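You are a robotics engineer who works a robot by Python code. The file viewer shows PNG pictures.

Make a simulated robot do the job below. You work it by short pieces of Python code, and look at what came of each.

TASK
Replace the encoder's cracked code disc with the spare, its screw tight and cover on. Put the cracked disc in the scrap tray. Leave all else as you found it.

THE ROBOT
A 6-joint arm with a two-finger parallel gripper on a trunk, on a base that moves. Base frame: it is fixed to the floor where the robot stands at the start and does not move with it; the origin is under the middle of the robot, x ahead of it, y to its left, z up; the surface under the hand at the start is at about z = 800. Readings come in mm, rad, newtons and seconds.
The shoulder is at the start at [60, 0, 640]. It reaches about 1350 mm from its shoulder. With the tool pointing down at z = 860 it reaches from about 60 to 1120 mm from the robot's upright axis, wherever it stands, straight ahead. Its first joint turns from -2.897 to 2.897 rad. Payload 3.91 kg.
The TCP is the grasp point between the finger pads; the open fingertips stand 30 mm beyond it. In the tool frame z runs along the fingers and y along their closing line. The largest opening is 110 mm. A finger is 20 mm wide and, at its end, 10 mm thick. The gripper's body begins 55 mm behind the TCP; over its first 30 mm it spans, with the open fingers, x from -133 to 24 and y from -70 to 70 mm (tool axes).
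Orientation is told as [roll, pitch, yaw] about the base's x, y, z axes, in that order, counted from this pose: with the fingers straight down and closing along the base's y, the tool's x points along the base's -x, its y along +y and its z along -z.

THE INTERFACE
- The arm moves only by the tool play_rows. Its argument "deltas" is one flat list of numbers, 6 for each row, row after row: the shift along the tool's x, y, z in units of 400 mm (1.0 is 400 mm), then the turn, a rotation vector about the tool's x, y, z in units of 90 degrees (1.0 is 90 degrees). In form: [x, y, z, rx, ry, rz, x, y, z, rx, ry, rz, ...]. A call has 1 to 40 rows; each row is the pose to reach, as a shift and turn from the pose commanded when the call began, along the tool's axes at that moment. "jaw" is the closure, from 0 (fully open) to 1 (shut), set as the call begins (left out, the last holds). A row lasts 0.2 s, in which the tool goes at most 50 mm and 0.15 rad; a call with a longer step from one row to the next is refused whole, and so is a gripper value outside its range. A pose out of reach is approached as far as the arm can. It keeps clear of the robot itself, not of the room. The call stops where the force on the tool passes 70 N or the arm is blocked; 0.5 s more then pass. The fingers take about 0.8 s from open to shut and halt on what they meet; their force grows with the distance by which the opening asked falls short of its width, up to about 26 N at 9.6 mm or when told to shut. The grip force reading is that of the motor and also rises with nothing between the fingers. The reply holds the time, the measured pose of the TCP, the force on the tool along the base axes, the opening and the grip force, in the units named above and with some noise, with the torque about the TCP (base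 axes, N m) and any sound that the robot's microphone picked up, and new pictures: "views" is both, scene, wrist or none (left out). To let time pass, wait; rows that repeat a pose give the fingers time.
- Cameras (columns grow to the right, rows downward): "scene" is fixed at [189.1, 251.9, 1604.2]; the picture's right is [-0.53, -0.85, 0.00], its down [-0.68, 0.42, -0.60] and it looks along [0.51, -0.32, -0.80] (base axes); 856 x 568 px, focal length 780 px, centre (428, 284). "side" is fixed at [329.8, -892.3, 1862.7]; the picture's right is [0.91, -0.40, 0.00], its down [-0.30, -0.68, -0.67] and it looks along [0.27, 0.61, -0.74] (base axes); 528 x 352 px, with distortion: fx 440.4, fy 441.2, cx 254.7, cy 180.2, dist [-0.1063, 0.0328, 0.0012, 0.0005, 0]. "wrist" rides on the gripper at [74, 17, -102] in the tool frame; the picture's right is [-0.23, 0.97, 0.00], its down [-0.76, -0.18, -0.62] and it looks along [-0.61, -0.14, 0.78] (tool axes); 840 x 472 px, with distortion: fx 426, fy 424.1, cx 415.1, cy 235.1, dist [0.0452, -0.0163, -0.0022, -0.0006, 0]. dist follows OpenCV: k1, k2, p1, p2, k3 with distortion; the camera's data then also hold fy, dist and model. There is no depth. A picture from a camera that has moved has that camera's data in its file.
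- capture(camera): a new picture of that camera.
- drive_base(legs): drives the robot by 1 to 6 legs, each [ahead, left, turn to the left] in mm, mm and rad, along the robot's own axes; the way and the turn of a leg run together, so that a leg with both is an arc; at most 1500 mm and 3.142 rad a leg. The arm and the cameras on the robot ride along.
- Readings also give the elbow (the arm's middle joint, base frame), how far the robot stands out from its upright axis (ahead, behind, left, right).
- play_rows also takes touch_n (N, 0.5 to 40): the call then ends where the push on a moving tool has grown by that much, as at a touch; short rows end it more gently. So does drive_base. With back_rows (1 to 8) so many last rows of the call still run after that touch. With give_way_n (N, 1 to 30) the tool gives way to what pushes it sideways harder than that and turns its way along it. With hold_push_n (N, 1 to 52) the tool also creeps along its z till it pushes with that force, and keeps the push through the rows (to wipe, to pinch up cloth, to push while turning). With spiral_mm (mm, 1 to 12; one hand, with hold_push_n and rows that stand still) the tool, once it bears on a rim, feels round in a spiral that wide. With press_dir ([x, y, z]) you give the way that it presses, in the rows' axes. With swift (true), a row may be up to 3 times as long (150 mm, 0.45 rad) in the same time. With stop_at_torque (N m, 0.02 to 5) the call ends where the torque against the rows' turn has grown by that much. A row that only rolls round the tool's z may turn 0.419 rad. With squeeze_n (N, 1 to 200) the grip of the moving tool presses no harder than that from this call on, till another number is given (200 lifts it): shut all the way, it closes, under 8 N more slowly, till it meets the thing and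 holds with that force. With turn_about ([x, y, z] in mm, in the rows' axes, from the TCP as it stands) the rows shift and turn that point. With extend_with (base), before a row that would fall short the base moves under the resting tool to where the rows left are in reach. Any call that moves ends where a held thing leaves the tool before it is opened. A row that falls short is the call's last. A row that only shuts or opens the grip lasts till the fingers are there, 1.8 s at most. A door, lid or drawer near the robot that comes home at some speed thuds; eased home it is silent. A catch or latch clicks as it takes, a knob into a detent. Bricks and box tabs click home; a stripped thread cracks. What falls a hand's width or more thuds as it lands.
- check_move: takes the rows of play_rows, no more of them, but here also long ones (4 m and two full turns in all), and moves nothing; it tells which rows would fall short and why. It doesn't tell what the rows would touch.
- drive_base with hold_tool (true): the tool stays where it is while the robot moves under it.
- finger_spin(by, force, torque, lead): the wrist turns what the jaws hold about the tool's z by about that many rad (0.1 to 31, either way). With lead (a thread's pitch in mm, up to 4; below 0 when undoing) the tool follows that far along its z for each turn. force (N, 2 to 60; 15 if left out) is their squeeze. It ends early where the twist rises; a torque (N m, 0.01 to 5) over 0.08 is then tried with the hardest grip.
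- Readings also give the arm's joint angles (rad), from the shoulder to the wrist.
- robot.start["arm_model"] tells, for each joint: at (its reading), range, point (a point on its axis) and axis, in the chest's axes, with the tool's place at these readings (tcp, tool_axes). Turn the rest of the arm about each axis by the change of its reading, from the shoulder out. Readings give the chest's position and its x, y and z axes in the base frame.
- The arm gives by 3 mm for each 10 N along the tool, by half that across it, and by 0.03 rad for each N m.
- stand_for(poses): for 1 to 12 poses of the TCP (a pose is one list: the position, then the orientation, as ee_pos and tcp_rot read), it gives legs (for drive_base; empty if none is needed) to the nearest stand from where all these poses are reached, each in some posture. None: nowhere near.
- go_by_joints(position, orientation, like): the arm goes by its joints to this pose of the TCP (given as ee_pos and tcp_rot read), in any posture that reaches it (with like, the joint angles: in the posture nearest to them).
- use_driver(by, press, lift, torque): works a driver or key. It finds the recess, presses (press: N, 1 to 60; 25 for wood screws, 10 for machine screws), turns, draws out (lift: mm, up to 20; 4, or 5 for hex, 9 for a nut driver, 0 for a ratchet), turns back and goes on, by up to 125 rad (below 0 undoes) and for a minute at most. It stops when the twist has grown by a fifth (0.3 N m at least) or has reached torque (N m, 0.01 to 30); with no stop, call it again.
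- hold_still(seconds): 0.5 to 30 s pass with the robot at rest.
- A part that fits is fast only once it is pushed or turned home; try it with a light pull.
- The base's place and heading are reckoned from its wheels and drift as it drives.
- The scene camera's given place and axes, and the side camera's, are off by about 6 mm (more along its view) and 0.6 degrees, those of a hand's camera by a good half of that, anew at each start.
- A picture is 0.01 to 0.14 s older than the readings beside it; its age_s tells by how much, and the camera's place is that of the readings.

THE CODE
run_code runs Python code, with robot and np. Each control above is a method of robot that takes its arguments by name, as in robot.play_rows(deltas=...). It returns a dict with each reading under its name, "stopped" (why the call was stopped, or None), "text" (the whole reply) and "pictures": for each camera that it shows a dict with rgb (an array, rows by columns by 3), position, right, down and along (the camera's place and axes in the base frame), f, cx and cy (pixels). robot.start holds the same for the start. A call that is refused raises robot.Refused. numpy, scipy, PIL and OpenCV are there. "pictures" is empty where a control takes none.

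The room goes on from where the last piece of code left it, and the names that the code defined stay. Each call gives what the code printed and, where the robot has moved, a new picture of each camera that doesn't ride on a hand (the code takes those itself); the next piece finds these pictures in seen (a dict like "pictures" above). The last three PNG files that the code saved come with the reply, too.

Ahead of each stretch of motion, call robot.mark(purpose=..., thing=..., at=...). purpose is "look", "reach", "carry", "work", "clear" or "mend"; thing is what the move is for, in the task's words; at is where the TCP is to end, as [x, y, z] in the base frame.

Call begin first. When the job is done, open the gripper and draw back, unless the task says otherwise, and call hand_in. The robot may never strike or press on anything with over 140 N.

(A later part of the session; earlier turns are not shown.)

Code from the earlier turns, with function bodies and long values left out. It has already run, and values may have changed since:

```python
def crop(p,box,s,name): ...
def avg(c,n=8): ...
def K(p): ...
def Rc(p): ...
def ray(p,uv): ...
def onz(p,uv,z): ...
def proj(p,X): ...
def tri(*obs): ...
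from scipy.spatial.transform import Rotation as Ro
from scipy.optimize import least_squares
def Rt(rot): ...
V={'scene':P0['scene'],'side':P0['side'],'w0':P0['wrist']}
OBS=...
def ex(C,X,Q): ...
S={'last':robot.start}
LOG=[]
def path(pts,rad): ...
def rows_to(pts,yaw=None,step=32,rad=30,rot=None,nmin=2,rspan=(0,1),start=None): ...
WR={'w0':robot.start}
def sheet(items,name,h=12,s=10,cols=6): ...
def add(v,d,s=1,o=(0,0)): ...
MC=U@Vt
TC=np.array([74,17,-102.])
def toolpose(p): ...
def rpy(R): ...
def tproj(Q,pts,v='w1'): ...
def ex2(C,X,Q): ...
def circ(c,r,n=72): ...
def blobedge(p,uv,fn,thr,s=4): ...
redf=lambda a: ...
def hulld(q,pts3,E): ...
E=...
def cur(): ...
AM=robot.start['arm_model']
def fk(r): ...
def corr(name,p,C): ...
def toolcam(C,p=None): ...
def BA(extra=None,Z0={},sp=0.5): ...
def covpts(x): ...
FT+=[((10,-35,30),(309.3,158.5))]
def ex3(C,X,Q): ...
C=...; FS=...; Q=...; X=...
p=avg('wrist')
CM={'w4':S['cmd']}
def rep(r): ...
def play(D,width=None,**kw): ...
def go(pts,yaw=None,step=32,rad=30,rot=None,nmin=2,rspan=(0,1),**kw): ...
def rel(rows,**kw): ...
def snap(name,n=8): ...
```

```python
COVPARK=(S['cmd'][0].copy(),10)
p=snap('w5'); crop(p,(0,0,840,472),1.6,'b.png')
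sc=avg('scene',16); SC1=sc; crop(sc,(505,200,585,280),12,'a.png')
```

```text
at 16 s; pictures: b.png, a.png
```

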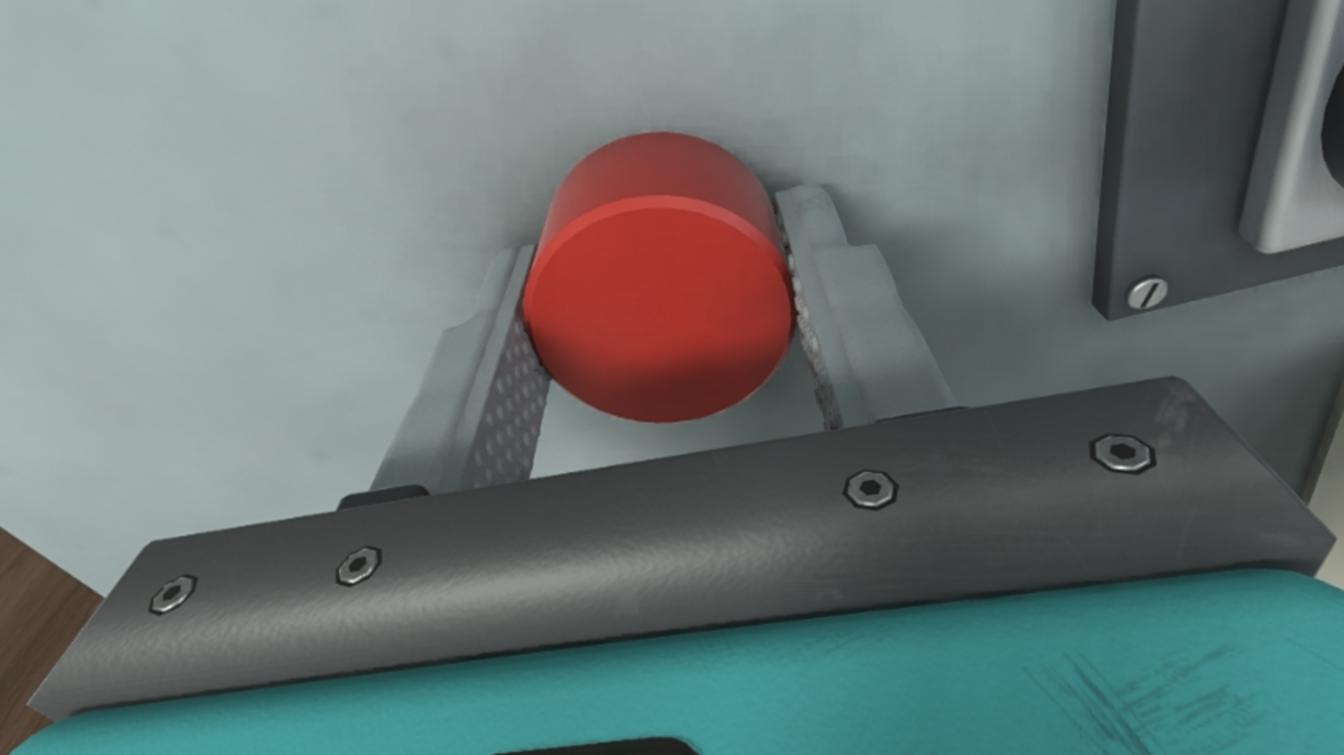

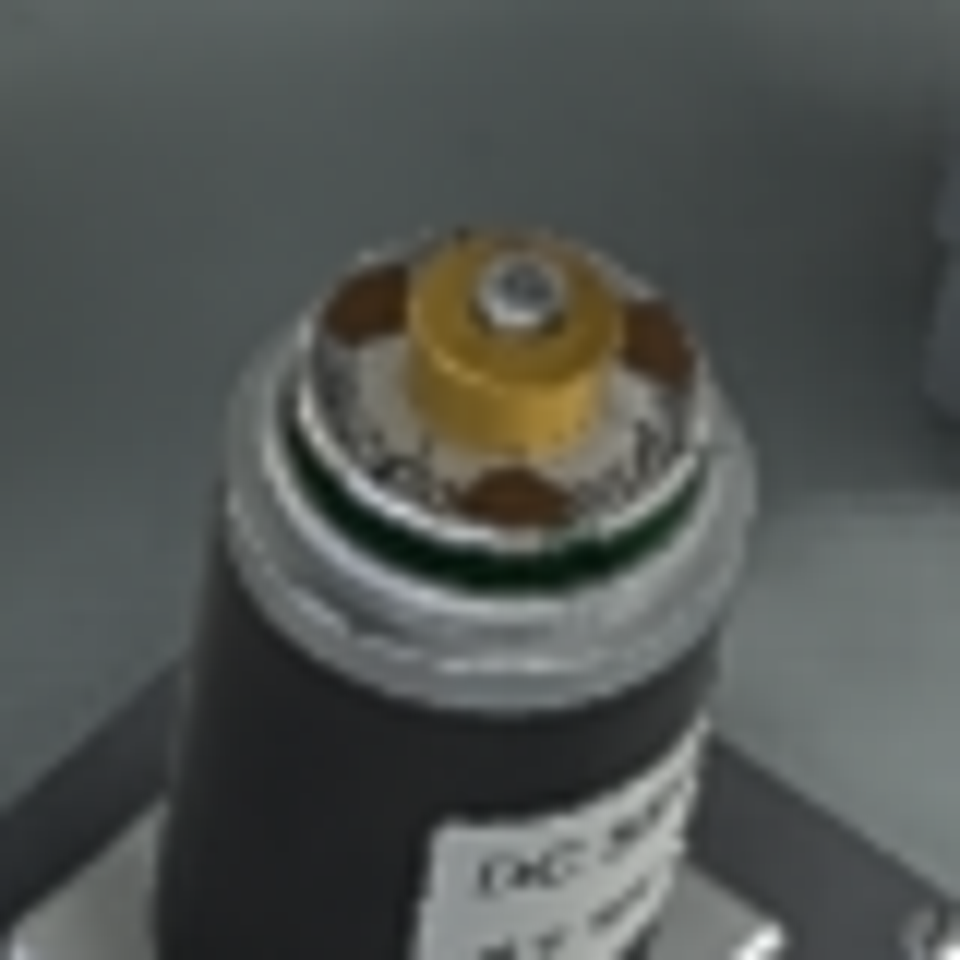

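```python
add('w5',{'e4':(1148,293)},1.6)
robot.mark(purpose='clear',thing='encoder cover',at=[655,-320,878])
rel([[0,0,0],[0,0,-1],[0,0,-10],[0,0,-27],[0,0,-45]],width=68)
robot.mark(purpose='reach',thing='disc screw',at=[619.2,-180.8,948])
go([[655,-320,985],[619.2,-180.8,985],[619.2,-180.8,964]],yaw=10,rad=45,width=20)
p=snap('w6'); crop(p,(0,0,840,472),2,'a.png'); crop(p,(330,50,500,220),7,'b.png')
```

```text
time: 17.6 | ee_pos: [654.9, -320.3, 878.4] | tcp_rot: [0.003, 0.002, 0.169] | wrist_force: [-1.0, 0.0, -0.1] | moment: [0.01, 0.0, 0.02] | gripper_width: 68.0 | finger_force: 0.0 | joints allow a turn about the tool's z of: [3.665, -2.269]
   meas [ 654.48 -320.22  878.83] [0.17 0.09 9.8 ] cmd [ 655.   -320.    878.43] [ 0.  0. 10.] diff [-0.52 -0.22  0.41] fk [ 649.68 -319.63  883.73]
time: 20.0 | ee_pos: [619.9, -180.2, 963.7] | tcp_rot: [0.003, 0.004, 0.169] | wrist_force: [-0.1, -0.3, -0.3] | moment: [-0.02, 0.01, -0.01] | gripper_width: 20.2 | finger_force: 0.1 | joints allow a turn about the tool's z of: [3.491, -2.443]
   meas [ 619.74 -180.68  963.27] [0.17 0.2  9.8 ] cmd [ 619.2 -180.8  964. ] [ 0.  0. 10.] diff [ 0.54  0.12 -0.73] fk [ 614.9  -180.35  968.51]
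at 20 s; pictures: scene, side, a.png, b.png
```

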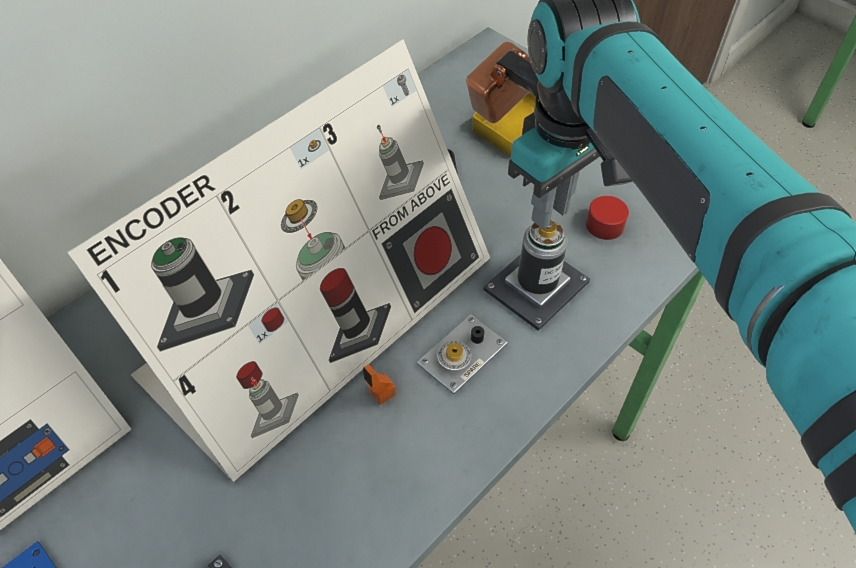

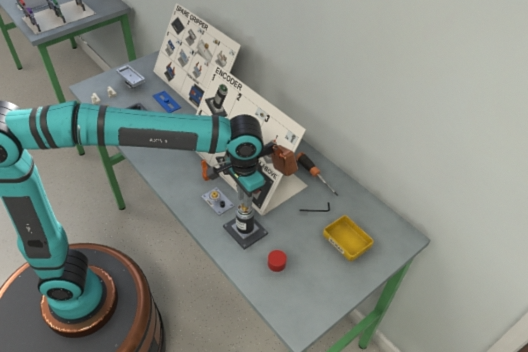

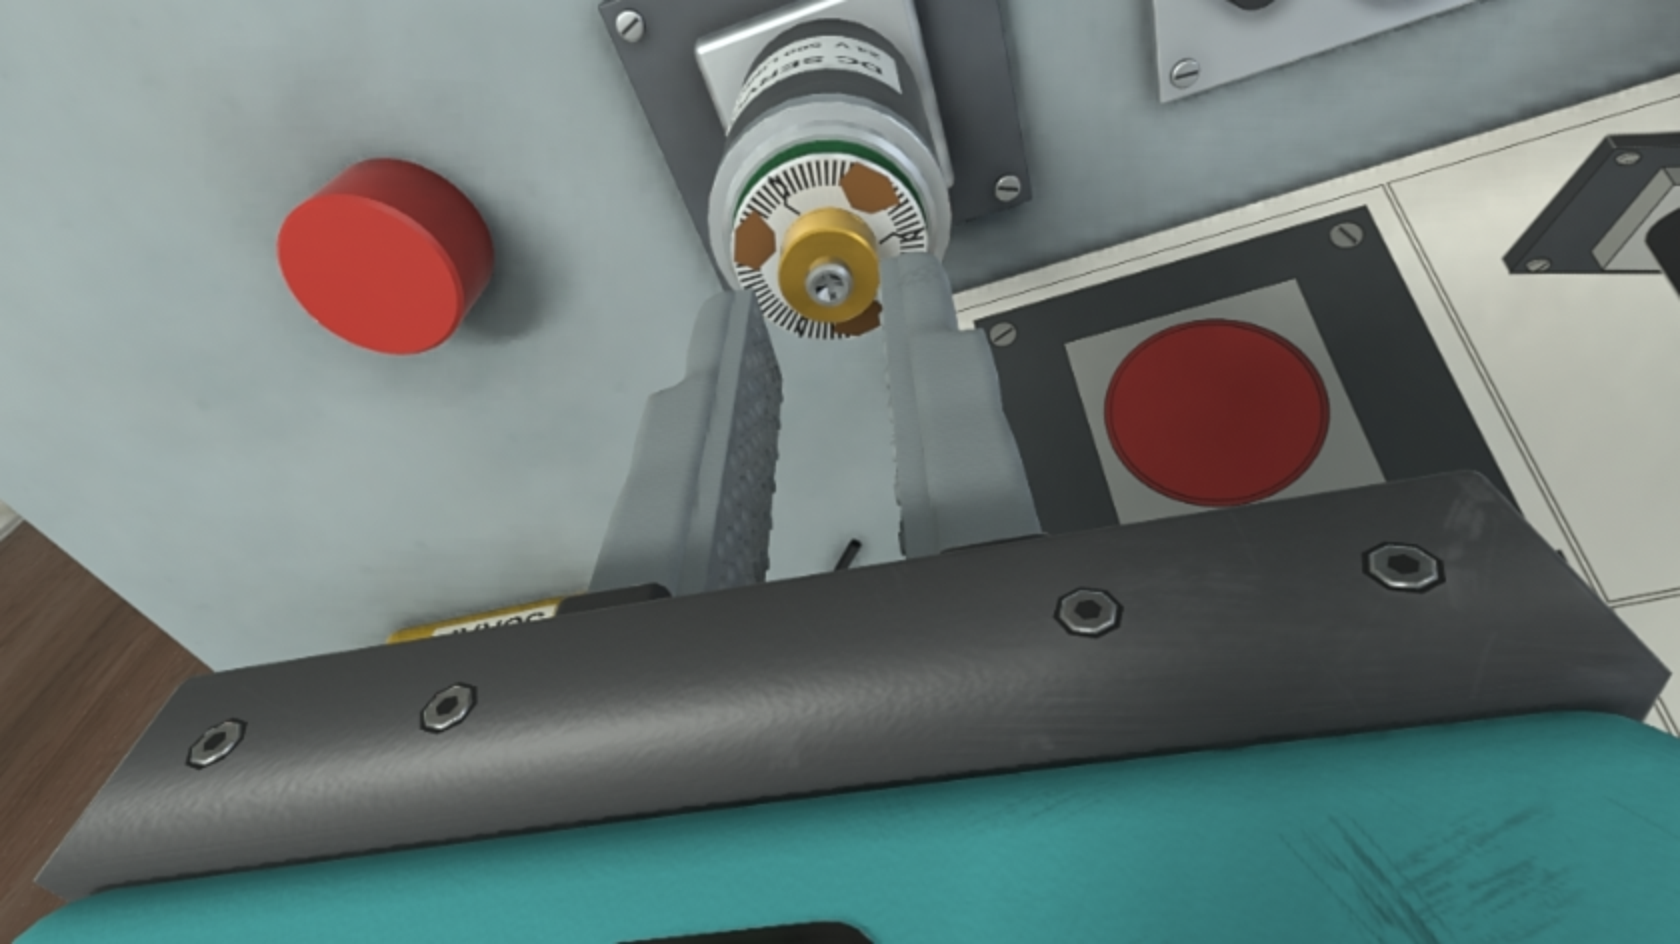

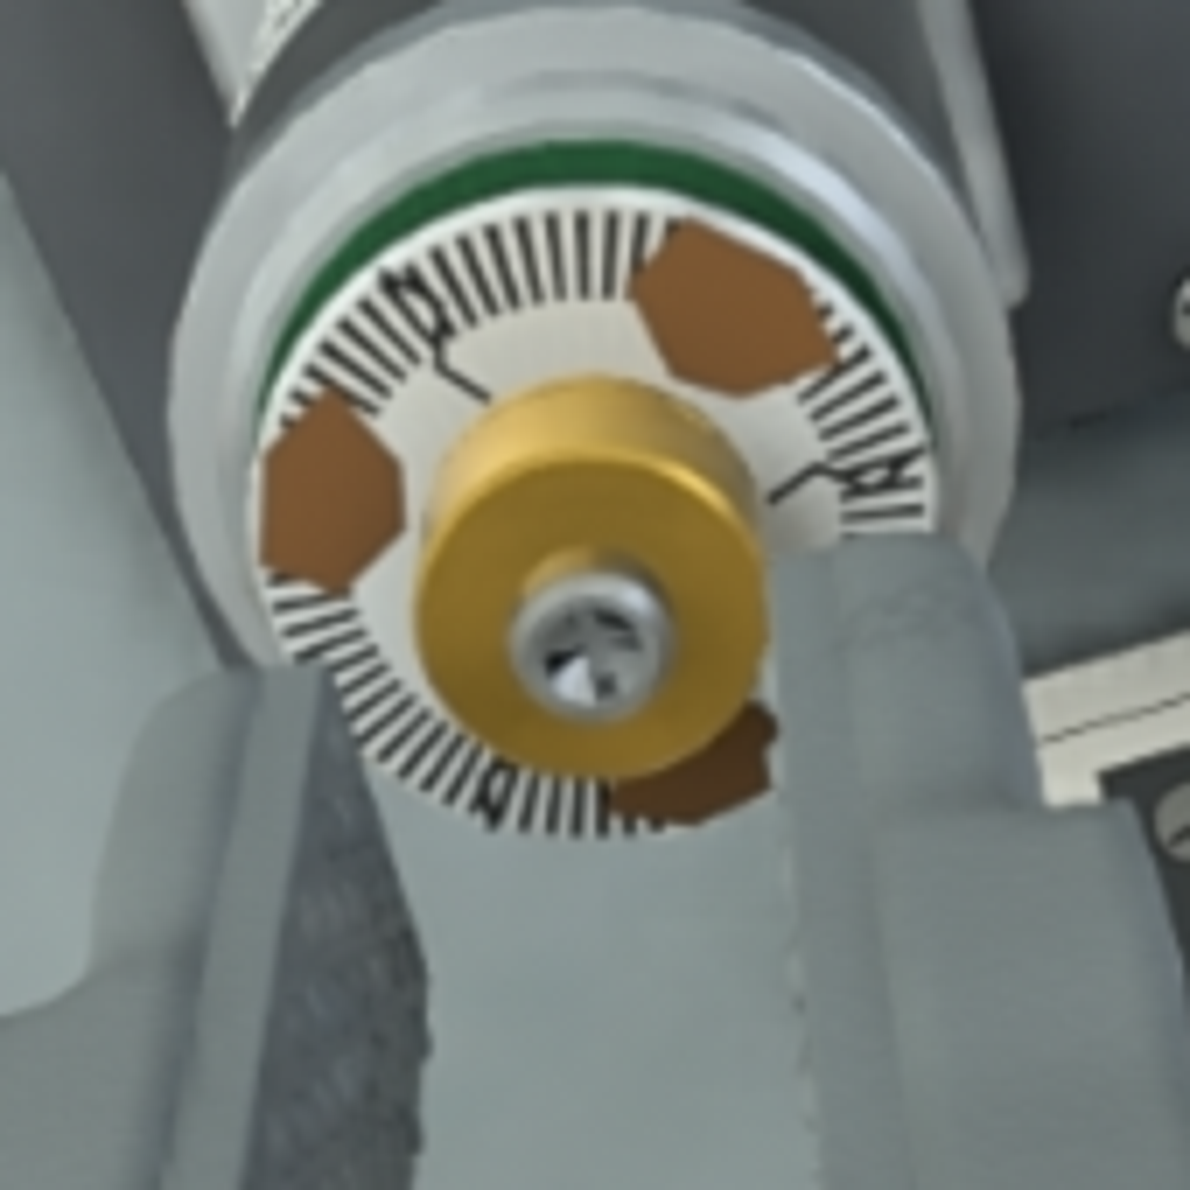

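```python
add('w6',{'e2':(629,26),'e1':(1007,188.5),'s2':(1184,73),'f4':(1346,235),'f3':(1002,334)},2)
add('w6',{'head':(593,654)},7,(330,50)); add('scene',{'head':(523,286)},12,(505,200))
FUSED=set()
def fuse():
    for v in V:
        if v[0]=='w' and v not in FUSED:
            t,R=toolpose(V[v]); t=(t+np.array(WR[v]['ee_pos']))/2; R=Rt((rpy(R)+np.array(WR[v]['tcp_rot']))/2)
            V[v]=dict(V[v]); V[v]['position']=t+R@TC; V[v]['right'],V[v]['down'],V[v]['along']=MC@R.T; FUSED.add(v)
fuse()
E['w3']=blobedge(V['w3'],(413,190),redf,42)
FT+=[((10,-10,30),(330+328/7,50+662/7)),((10,10,30),(330+766/7,50+562/7))]
def ex4(C,X,Q): return ex3(C,X,Q)+list((X['head'][:2]-X['COV'][:2])/.1)
def intool(v,x):
    tc=toolcam(C); return Rc(tc).T@(Rc(Q[v])@(np.array(x[:3])-Q[v]['position']))+tc['position']
for FS in (3,200):
    C,X=BA(ex4,{'COV':[620,-180,921,891,26]},sp=.35); Q={v:corr(v,V[v],C) for v in V}
    for k in C: print(k,C[k][:3],np.degrees(C[k][3:]))
    print({k:X[k].round(2).tolist() for k in ('e1','s1','cBR','post','hub','COV','head')})
    print('head in tool',intool('w6',X['head']),'cover in w3',intool('w3',X['COV']))
    print((proj(toolcam(C),[f[0] for f in FT])-np.array([f[1] for f in FT])).ravel())
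def fitcirc(q,uvs,xy,z0):
    s=least_squares(lambda x:[np.linalg.norm(onz(q,u,x[0])[:2]-xy)-x[1] for u in uvs],[z0,10]); return s.x,s.fun
def cp(pts,s,o): return [(o[0]+u/s,o[1]+v/s) for u,v in pts]
AX=X['COV'][:2].copy()
print('hub top',fitcirc(Q['w6'],cp([(417,615),(768,610),(590,458),(598,779)],7,(330,50)),AX,915))
print('disc',fitcirc(Q['w6'],cp([(247,520),(938,490),(590,185),(590,852)],7,(330,50)),AX,905))
print('head',fitcirc(Q['w6'],cp([(510,642),(677,640),(592,566),(595,724)],7,(330,50)),AX,905))
crop(V['w1'],(170,255,215,290),16,'a.png')
```

```text
cost 95.88976877803682 501
scene [2.39 5.13 5.41] [0.35 0.02 0.64]
side [ 0.65 -1.6   4.73] [-0.04 -0.13  0.18]
wrist [ 0.95  2.63 -0.46] [0.09 0.08 0.09]
w0 [ 0.12  0.39 -0.06] [ 0.08 -0.04  0.01]
w1 [ 0.13 -0.27  0.08] [ 0.01 -0.01 -0.05]
w2 [-0.19 -0.05  0.19] [-0.05  0.03 -0.01]
w3 [ 0.07  0.04 -0.38] [-0.03  0.04  0.04]
w4 [-0.03  0.04  0.16] [0.02 0.01 0.  ]
w5 [ 0.05 -0.07 -0.04] [-0.01 -0.01  0.  ]
w6 [-0.11 -0.09 -0.06] [-0.01 -0.01  0.01]
{'e1': [644.67, -127.33, 807.12], 's1': [595.43, 0.87, 803.18], 'cBR': [686.1, -153.12, 800.32], 'post': [590.05, -70.24, 818.36], 'hub': [579.45, -30.39, 823.16], 'COV': [619.33, -180.57, 925.25, 892.41, 25.57], 'head': [619.34, -180.52, 918.47]}
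head in tool [ 0.07  0.14 44.78] cover in w3 [ 0.41 -0.27  3.05]
[ 0.43 -0.09  1.52  1.34 -1.52  0.08 -0.38  0.12  1.    2.75 -0.58  0.26  0.87 -0.64  2.04 -1.27 -3.23  0.66]
cost 94.00916332812623 501
scene [2.27 5.47 5.67] [0.34 0.01 0.62]
side [ 0.59 -1.5   4.89] [-0.03 -0.14  0.16]
wrist [ 0.98  2.25 -0.21] [0.11 0.1  0.07]
w0 [ 0.12  0.41 -0.06] [ 0.08 -0.04  0.01]
w1 [ 0.13 -0.26  0.07] [ 0.01 -0.02 -0.05]
w2 [-0.16 -0.03  0.21] [-0.05  0.03 -0.01]
w3 [ 0.09  0.06 -0.36] [-0.03  0.04  0.04]
w4 [-0.02  0.05  0.18] [0.02 0.   0.  ]
w5 [ 0.01 -0.07 -0.02] [-0.01 -0.    0.  ]
w6 [-0.15 -0.06 -0.05] [-0.01 -0.01  0.01]
{'e1': [644.65, -127.39, 806.69], 's1': [595.45, 0.85, 802.74], 'cBR': [686.08, -153.19, 799.88], 'post': [590.05, -70.26, 817.93], 'hub': [579.46, -30.4, 822.73], 'COV': [619.28, -180.62, 924.8, 891.96, 25.58], 'head': [619.29, -180.58, 918.01]}
head in tool [ 0.15  0.15 45.26] cover in w3 [ 0.5  -0.25  3.5 ]
[ 0.26  0.83  1.42  2.24 -1.34  0.89 -0.61  1.06  0.85  3.66 -0.29  1.04  0.71  0.28  1.98 -0.38 -3.2   1.52]
hub top (array([914.45,   9.64]), array([-0.05,  0.18, -0.07, -0.06]))
disc (array([904.04,  20.18]), array([-0.33, -0.03,  0.2 ,  0.17]))
head (array([917.15,   4.62]), array([-0.23,  0.11,  0.06,  0.06]))
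at 20 s; pictures: a.png
```

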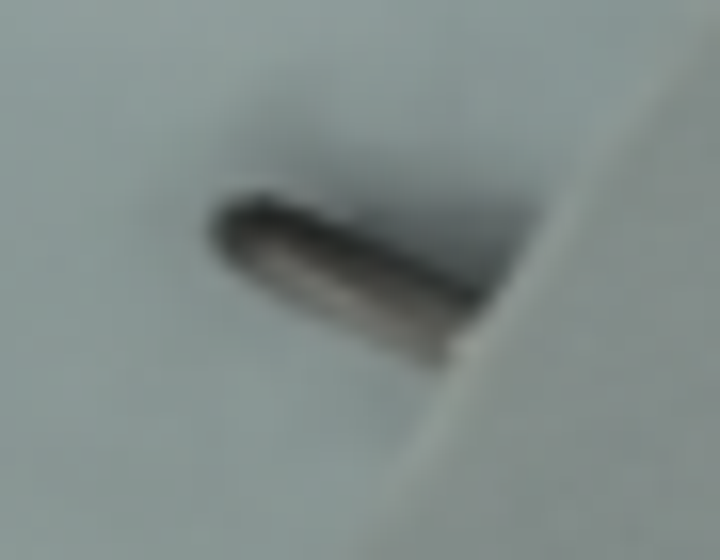

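```python
robot.mark(purpose='reach',thing='disc screw',at=[619.2,-180.8,945])
r=rel([[0,0,z] for z in [3,7,11,14,16]+list(np.arange(17,22.6,.5))],width=14.5,touch_n=2.5)
p=snap('w7'); crop(p,(330,70,500,240),7,'b.png')
sc=avg('scene',8); crop(sc,(505,190,585,270),12,'a.png')
```

```text
time: 22.4 | ee_pos: [620.1, -181.0, 947.7] | tcp_rot: [-0.001, -0.003, 0.172] | wrist_force: [0.1, 0.6, 1.3] | moment: [0.0, -0.01, -0.02] | gripper_width: 14.6 | finger_force: 0.1 | joints allow a turn about the tool's z of: [3.491, -2.443] | stopped in row 10: the force on the tool changed by as much as was asked; the commanded pose now lies on the row's line, as far along as the tool got
   meas [ 619.58 -180.98  947.28] [-0.1  -0.17  9.86] cmd [ 619.2 -180.8  941.5] [ 0.  0. 10.] diff [ 0.38 -0.18  5.78] fk [ 614.84 -179.51  951.59]
   STOP: stopped in row 10: the force on the tool changed by as much as was asked; the commanded pose now lies on the row's line, as far along as the tool got
at 22 s; pictures: scene, side, b.png, a.png
```

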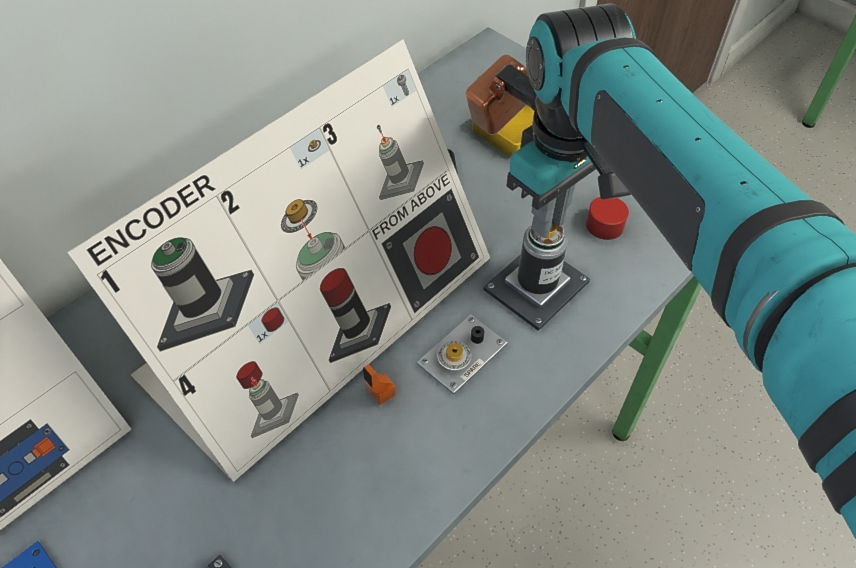

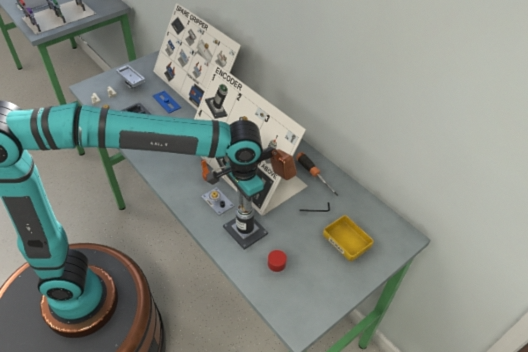

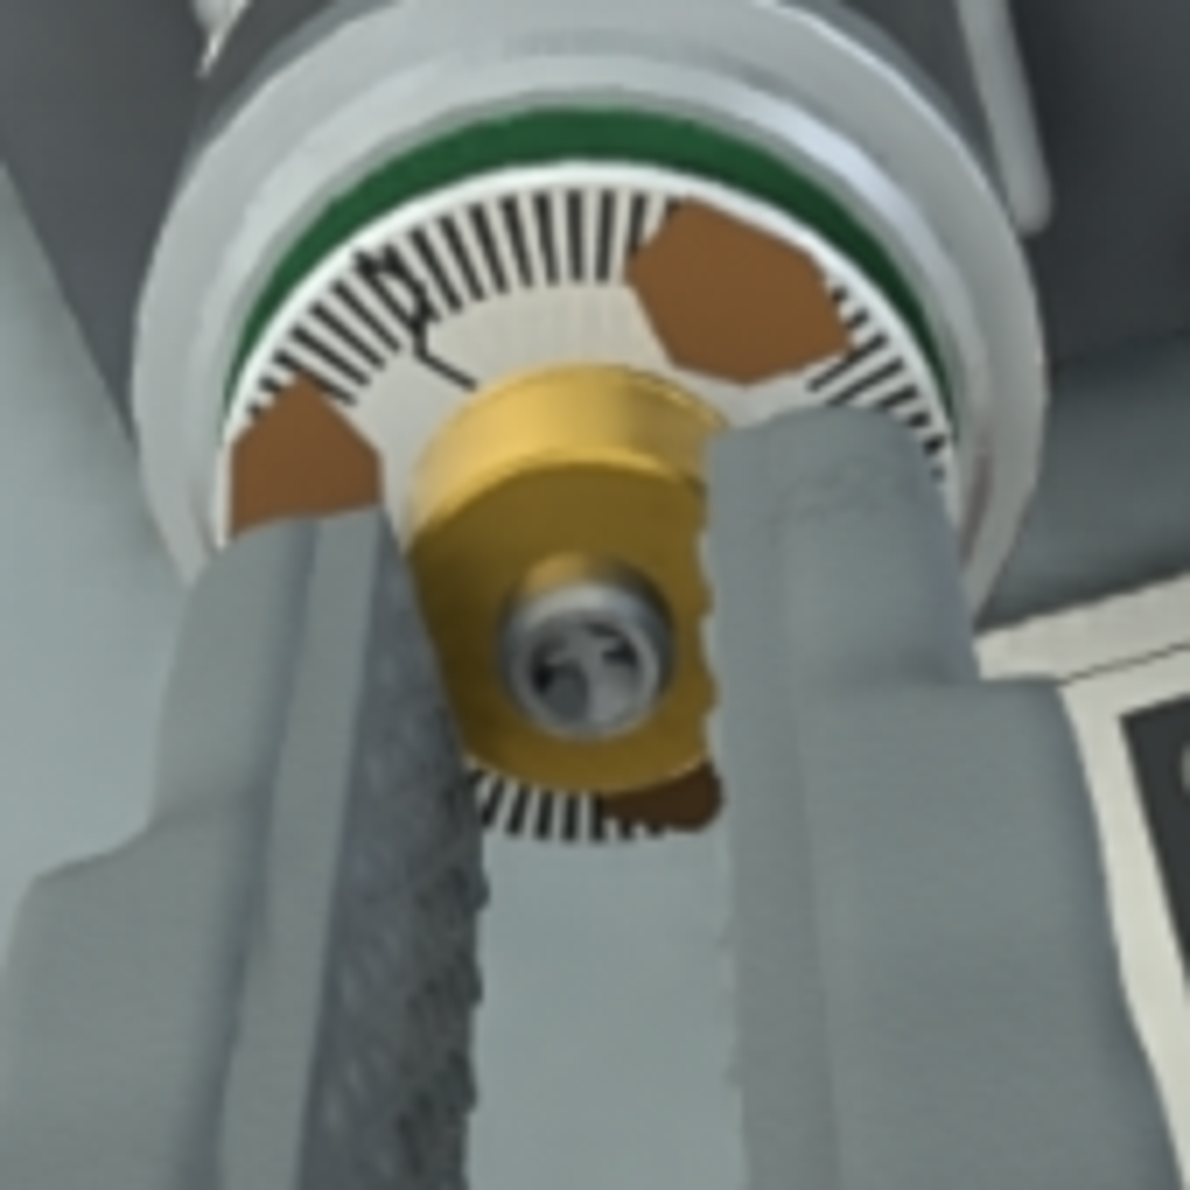

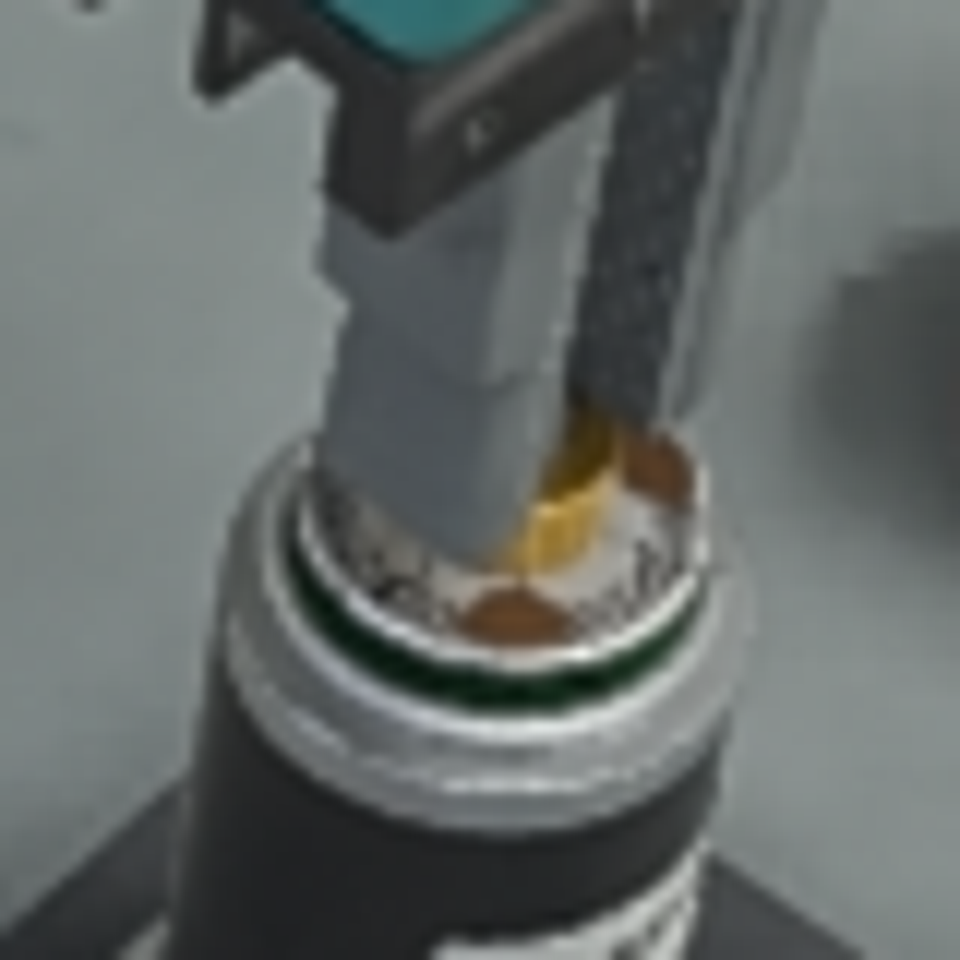

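```python
S['cmd'][0][2]=946.8
robot.mark(purpose='work',thing='disc screw',at=[619.2,-180.8,948])
r=rel([[0,0,-0.7]]*3,width=0)
p=snap('w8'); crop(p,(330,70,500,240),6,'a.png')
r=rep(robot.finger_spin(by=-2.4,force=26,torque=0.3,lead=-0.8)); print(r['joint angles'])
p=snap('w9'); crop(p,(330,70,500,240),6,'b.png')
```

```text
time: 23.4 | ee_pos: [620.2, -181.1, 947.7] | tcp_rot: [0.001, 0.002, 0.17] | wrist_force: [-3.5, -2.5, 0.2] | mean force: [-3.07, -2.38, -0.03] | moment: [-0.08, 0.06, 0.02] | gripper_width: 7.9 | finger_force: 26.0 | joints allow a turn about the tool's z of: [3.491, -2.443]
   meas [ 620.06 -181.18  947.8 ] [-0.06  0.07  9.81] cmd [ 619.2 -180.8  947.5] [ 0.  0. 10.] diff [ 0.86 -0.38  0.3 ] fk [ 614.78 -179.51  952.68]
time: 35.8 | ee_pos: [618.5, -181.4, 949.2] | tcp_rot: [-0.002, 0.008, 0.484] | wrist_force: [-0.4, 0.4, 0.5] | mean force: [-0.28, 0.46, -1.57] | moment: [-0.03, -0.02, 0.0] | gripper_width: 15.6 | finger_force: 0.0 | fingers rolled: -2.409 | strokes: 3
   meas [ 618.57 -181.89  949.8 ] [-0.11  0.36 27.65] cmd [ 619.2 -180.8  947.5] [ 0.  0. 10.] diff [-0.63 -1.09  2.3 ] fk [ 613.94 -180.25  954.31]
[0.312, -0.009, 0.0, 1.803, -0.005, 1.347, -0.794]
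at 36 s; pictures: scene, side, a.png, b.png
```

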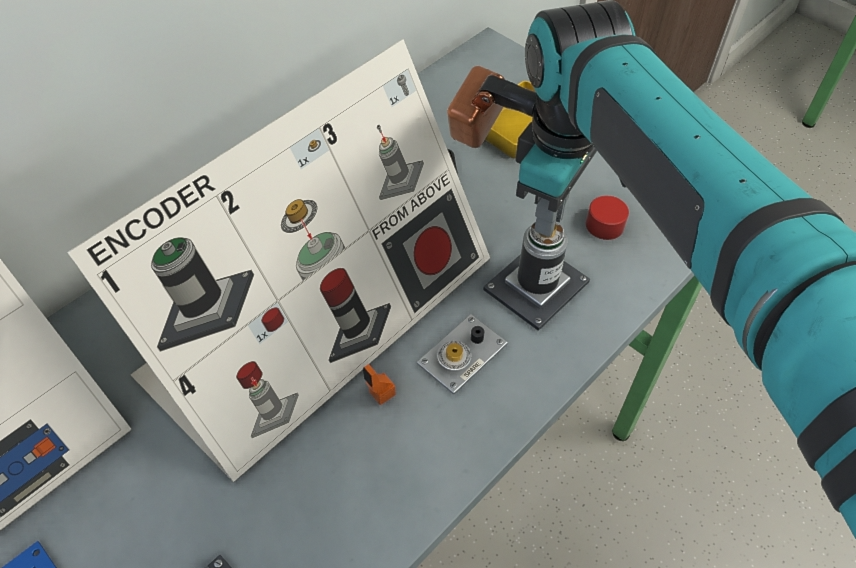

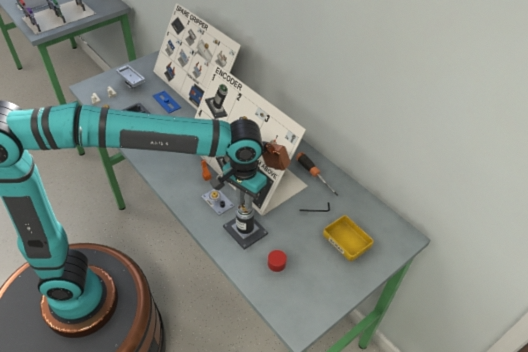

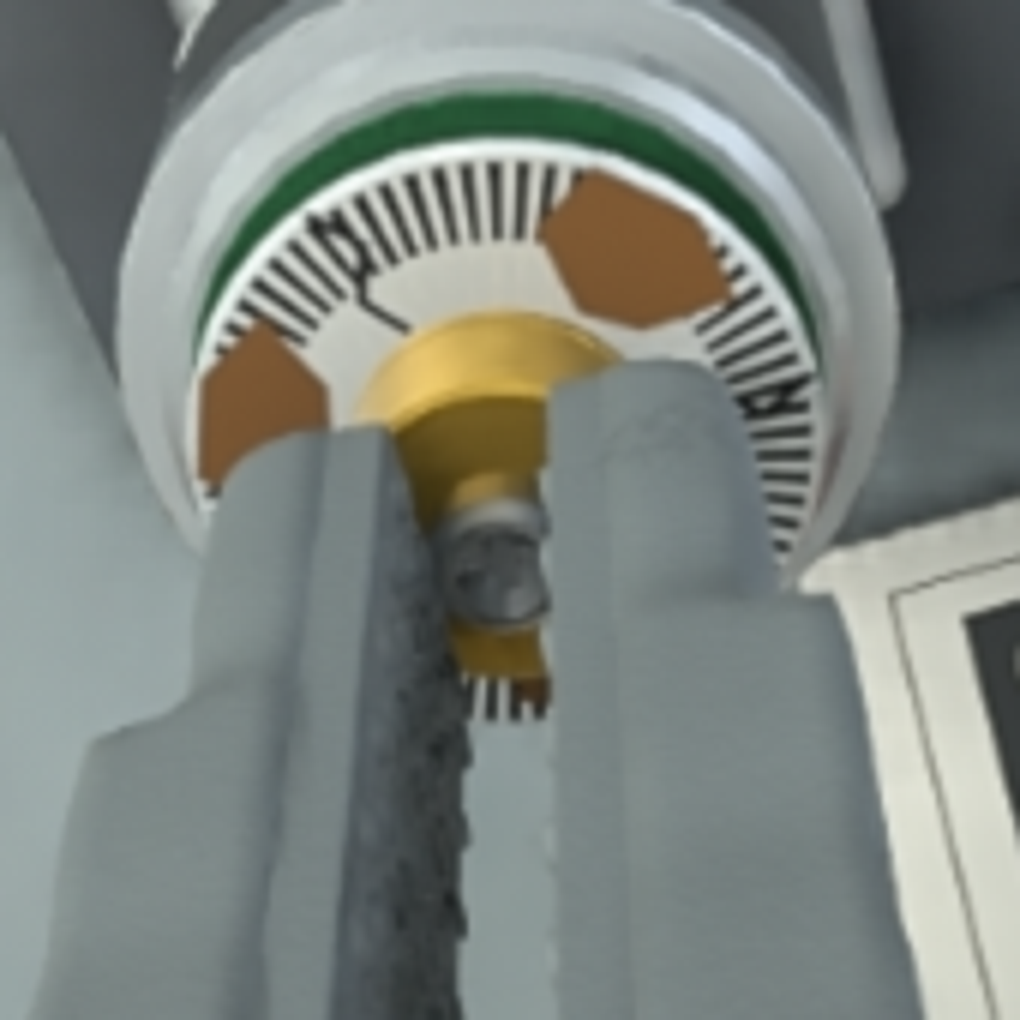

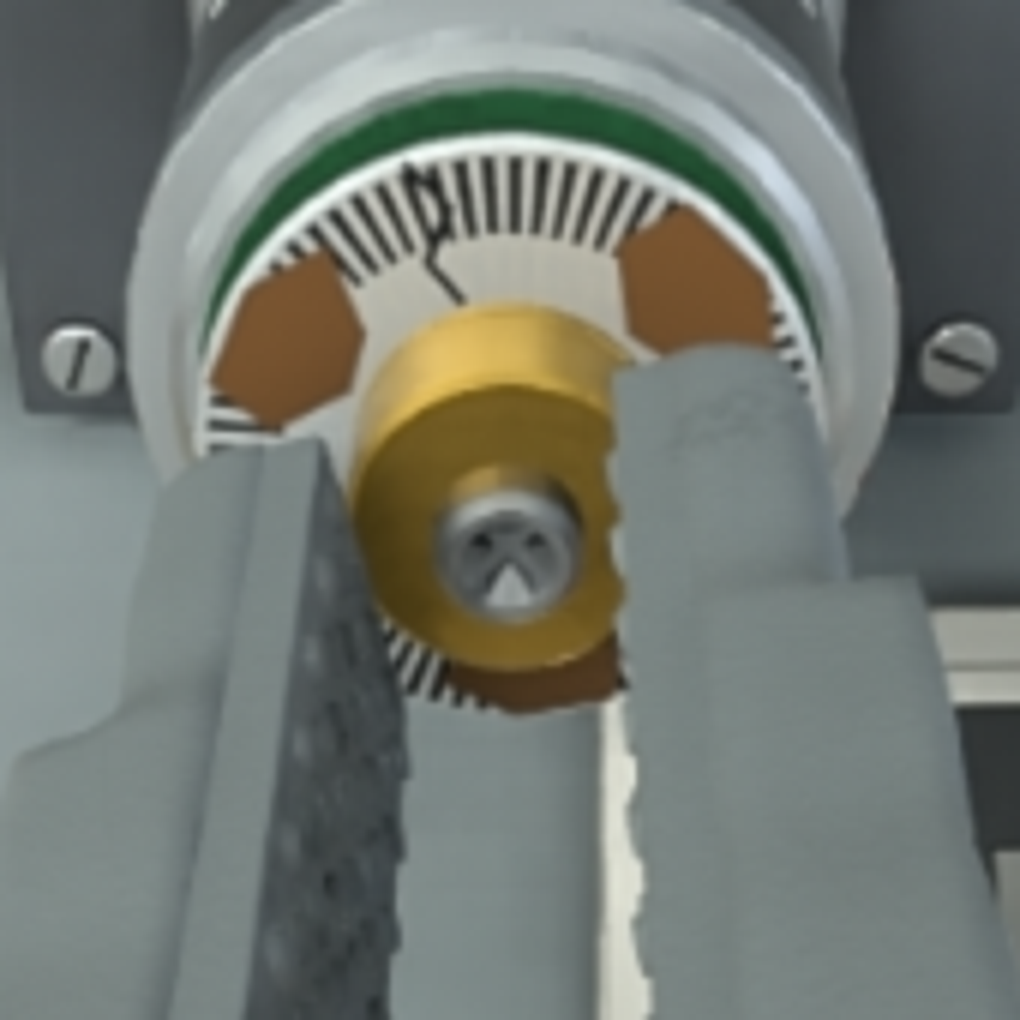

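```python
def locate(v,obs=None,sp=0.6):
    fuse()
    if obs is None: obs={n:OBS[n][v] for n in OBS if v in OBS[n] and n in X}
    def cam(x): return corr(v,V[v],{'wrist':C['wrist'],v:x})
    s=least_squares(lambda x:np.r_[x[:3]/sp,x[3:]/.0012,((proj(cam(x),[X[n] for n in obs])-np.array(list(obs.values())))/.4).ravel() if obs else []],np.zeros(6))
    Q[v]=cam(s.x); tc=toolcam(C); R=Rc(Q[v]).T@Rc(tc); t=Q[v]['position']-R@tc['position']
    print(v,'tcp',t,np.degrees(rpy(R)),'tips',t+R@[0,0,32.4],'res',s.fun[6:]*.4)
    return t,R
for k,uv in {'k1':(488,400),'k2':(627,287),'k3':(402,462),'k4':(439,367)}.items(): X[k]=onz(Q['w6'],cp([uv],7,(330,50))[0],904.0)
def ob(d,s,o): return dict(zip(d,cp(d.values(),s,o)))
locate('w6')
locate('w7',ob({'k1':(474,388),'k2':(622,267),'k3':(378,455),'k4':(419,351)},7,(330,70)))
locate('w8',ob({'k1':(410,331),'k2':(537,229),'k3':(327,390),'k4':(362,300)},6,(330,70)))
locate('w9',ob({'k1':(464,303),'k2':(617,243),'k3':(363,337),'k4':(430,262),'e1':(960,359),'e4':(79,360)},6,(330,70)))
print(S['last']['text'])
```

```text
w6 tcp [ 619.63 -180.83  963.27] [0.18 0.2  9.82] tips [ 619.5  -180.75  930.88] res [ 0.08  0.01 -0.05 -0.02 -0.02  0.22  0.32 -0.   -0.04 -0.22 -0.19 -0.01]
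w7 tcp [ 619.15 -180.28  946.85] [-0.07 -0.15  9.87] tips [ 619.25 -180.31  914.45] res [-0.24 -0.13  0.08  0.28  0.23 -0.47  0.03  0.21]
w8 tcp [ 619.24 -180.48  947.14] [-0.02  0.1   9.81] tips [ 619.18 -180.5   914.74] res [-0.3   0.02 -0.05  0.13  0.32 -0.57  0.13  0.25]
w9 tcp [ 618.86 -180.85  949.38] [-0.13  0.34 27.64] tips [ 618.72 -181.    916.99] res [-0.22  0.09 -0.04  0.47  0.88 -0.66 -0.09  0.04 -0.5  -0.06 -0.11  0.15]
time: 35.8
ee_pos: [618.5, -181.4, 949.2]
tcp_rot: [-0.002, 0.008, 0.484]
wrist_force: [-0.4, 0.4, 0.5]
mean force: [-0.28, 0.46, -1.57]
moment: [-0.03, -0.02, 0.0]
gripper_width: 15.6
finger_force: 0.0
joint angles: [0.312, -0.009, 0.0, 1.803, -0.005, 1.347, -0.794]
elbow: [96.9, -11.6, 1232.8]
robot x, y, heading: [-0.4, 3.0, 0.001]
stands out: [767.0, 305.0, 305.0, 305.0]
chest position: [62.8, -0.5, 639.3]
chest axes: [[1.0, 0.0, -0.0029], [0.0, 1.0, 0.0006], [0.0029, -0.0006, 1.0]]
fingers rolled: -2.409
strokes: 3
at 36 s; pictures: none, as the robot has not moved
```

```python
S['cmd']=(np.array([618.85,-180.9,949.38]),Rt(np.radians([-0.05,0.15,27.7])))
go([[619.25,-180.6,947.6]],yaw=27.7)
r=rep(robot.finger_spin(by=-20.9,force=20,torque=0.3,lead=-0.8)); print(r['joint angles'])
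p=snap('w10'); crop(p,(330,70,500,240),6,'b.png')
sc=avg('scene',8); crop(sc,(505,190,585,270),10,'a.png')
```

```text
time: 36.4 | ee_pos: [619.4, -181.5, 947.5] | tcp_rot: [-0.002, 0.008, 0.484] | wrist_force: [-0.3, -0.3, 0.0] | moment: [0.0, -0.01, 0.02] | gripper_width: 15.6 | finger_force: 0.2 | joints allow a turn about the tool's z of: [3.665, -2.094]
   meas [ 619.55 -181.34  947.56] [-0.09  0.39 27.69] cmd [ 619.25 -180.6   947.6 ] [ 0.   0.  27.7] diff [ 0.3  -0.74 -0.04] fk [ 614.2  -180.34  952.05]
time: 92.9 | ee_pos: [618.9, -180.4, 951.2] | tcp_rot: [-0.015, 0.003, -0.61] | wrist_force: [-0.4, -0.4, 0.2] | mean force: [0.05, 0.45, -0.97] | moment: [0.03, -0.01, 0.02] | gripper_width: 15.7 | finger_force: 0.1 | fingers rolled: -20.909 | strokes: 9
   meas [ 619.34 -179.98  951.36] [ -0.89   0.19 -34.95] cmd [ 619.25 -180.6   947.6 ] [ 0.   0.  27.7] diff [0.09 0.62 3.76] fk [ 614.37 -179.26  955.88]
[0.307, -0.007, 0.0, 1.798, -0.014, 1.356, 0.305]
at 93 s; pictures: scene, side, b.png, a.png
```

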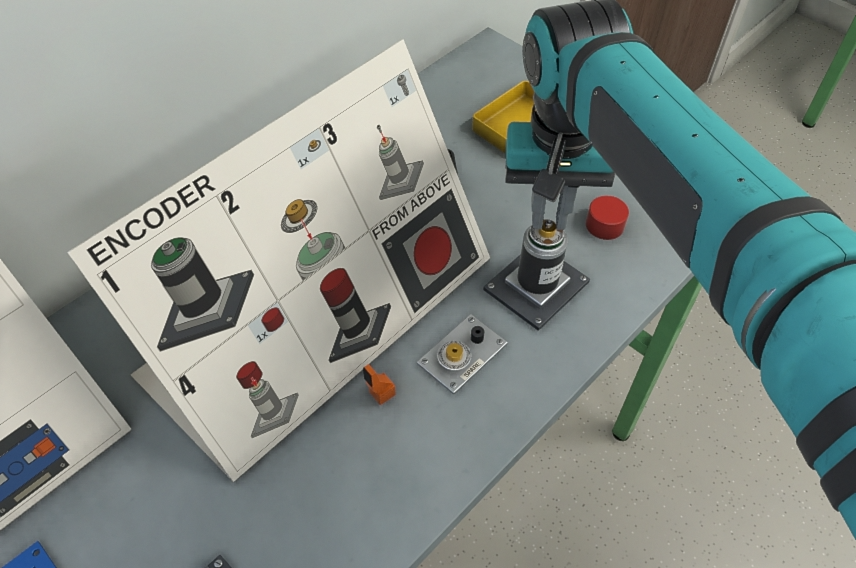

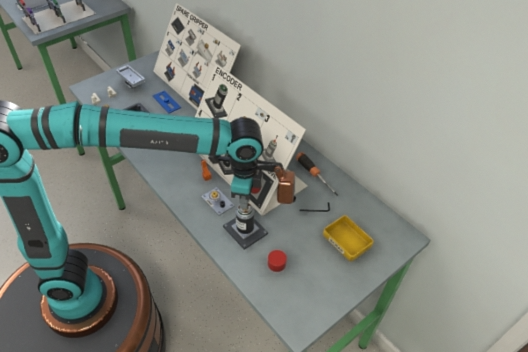

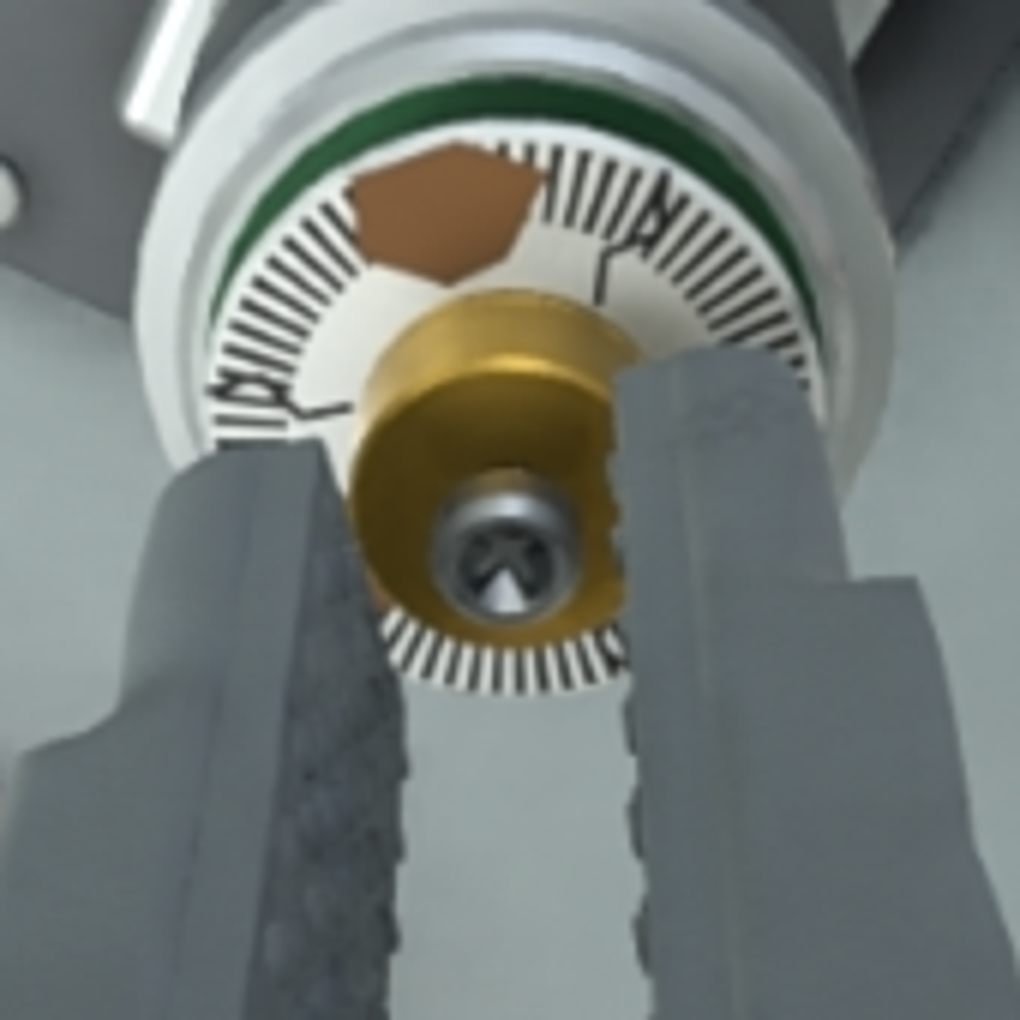

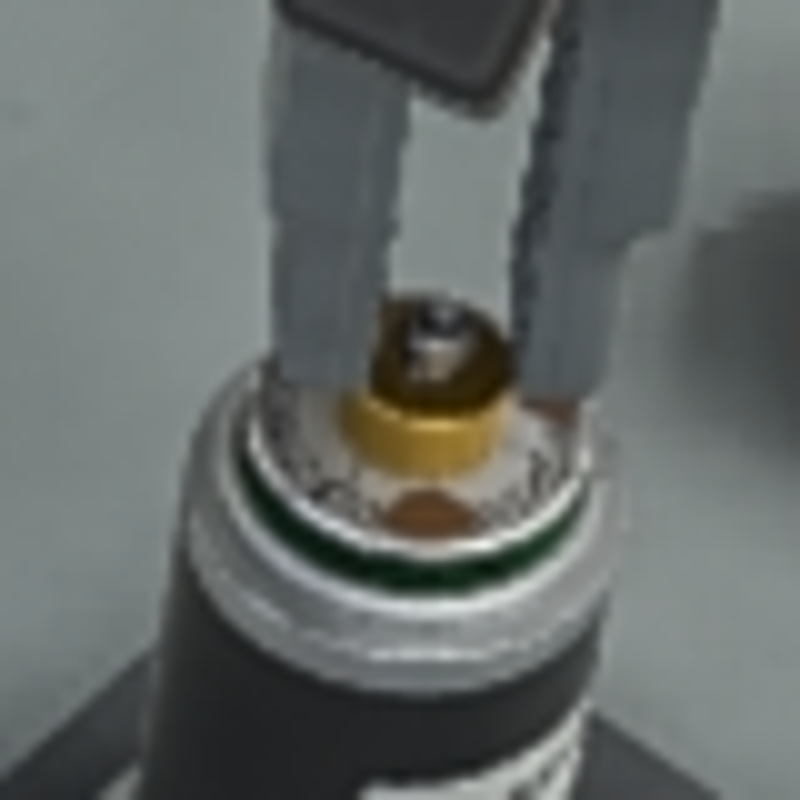

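```python
X['k5']=onz(Q['w6'],cp([(771,502)],7,(330,50))[0],904.0); X['k6']=onz(Q['w6'],cp([(738,399)],7,(330,50))[0],904.0);X['k7']=onz(Q['w6'],cp([(840,362)],7,(330,50))[0],904.0)
t,R=locate('w10',ob({'k1':(353,408),'k4':(302,417),'k5':(599,305),'k7':(545,177)},6,(330,70)))
print('head',fitcirc(Q['w10'],cp([(433,548),(580,548),(507,622)],6,(330,70)),AX,919), fitcirc(Q['w9'],cp([(437,548),(582,548),(509,622)],6,(330,70)),AX,919),fitcirc(Q['w7'],cp([(502,652),(675,652),(585,742)],7,(330,70)),AX,919))
S['cmd']=(t,R)
go([[619.25,-180.55,950.4]],yaw=-35)
r=rep(robot.finger_spin(by=-26,force=20,torque=0.3,lead=-0.8)); print(r['joint angles'])
p=snap('w11'); crop(p,(330,70,500,240),6,'b.png')
sc=avg('scene',8); crop(sc,(505,190,585,270),10,'a.png')
```

```text
w10 tcp [ 619.   -179.6   951.55] [ -0.89   0.2  -34.96] tips [ 618.62 -179.95  919.15] res [-0.28  0.25 -0.12  0.   -0.06  0.2   0.43 -0.46]
head (array([919.36,   4.43]), array([-0.1 ,  0.09,  0.01])) (array([917.82,   4.35]), array([-0.09,  0.08,  0.  ])) (array([917.86,   4.4 ]), array([-0.33,  0.33, -0.  ]))
time: 93.8 | ee_pos: [619.6, -180.7, 950.2] | tcp_rot: [-0.002, 0.0, -0.611] | wrist_force: [-0.3, 0.7, 0.8] | moment: [0.01, -0.01, 0.0] | gripper_width: 15.7 | finger_force: 0.0 | joints allow a turn about the tool's z of: [2.618, -3.316]
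   meas [ 619.22 -181.07  950.22] [ -0.16  -0.03 -34.95] cmd [ 619.25 -180.55  950.4 ] [  0.   0. -35.] diff [-0.03 -0.52 -0.18] fk [ 613.93 -179.67  954.89]
time: 100.7 | ee_pos: [619.7, -180.4, 956.0] | tcp_rot: [0.002, 0.007, 2.359] | wrist_force: [0.8, 1.0, -1.1] | moment: [-0.03, -0.01, -0.04] | gripper_width: 7.7 | finger_force: 19.2 | fingers rolled: -2.967 | strokes: 2 | stopped: it has come off its thread and is still held
   meas [ 619.38 -180.71  955.76] [  0.11   0.38 135.15] cmd [ 619.25 -180.55  950.4 ] [  0.   0. -35.] diff [ 0.13 -0.16  5.36] fk [ 614.27 -179.61  959.87]
[0.311, -0.012, 0.0, 1.796, -0.005, 1.351, -2.669]
at 101 s; pictures: scene, side, b.png, a.png
```

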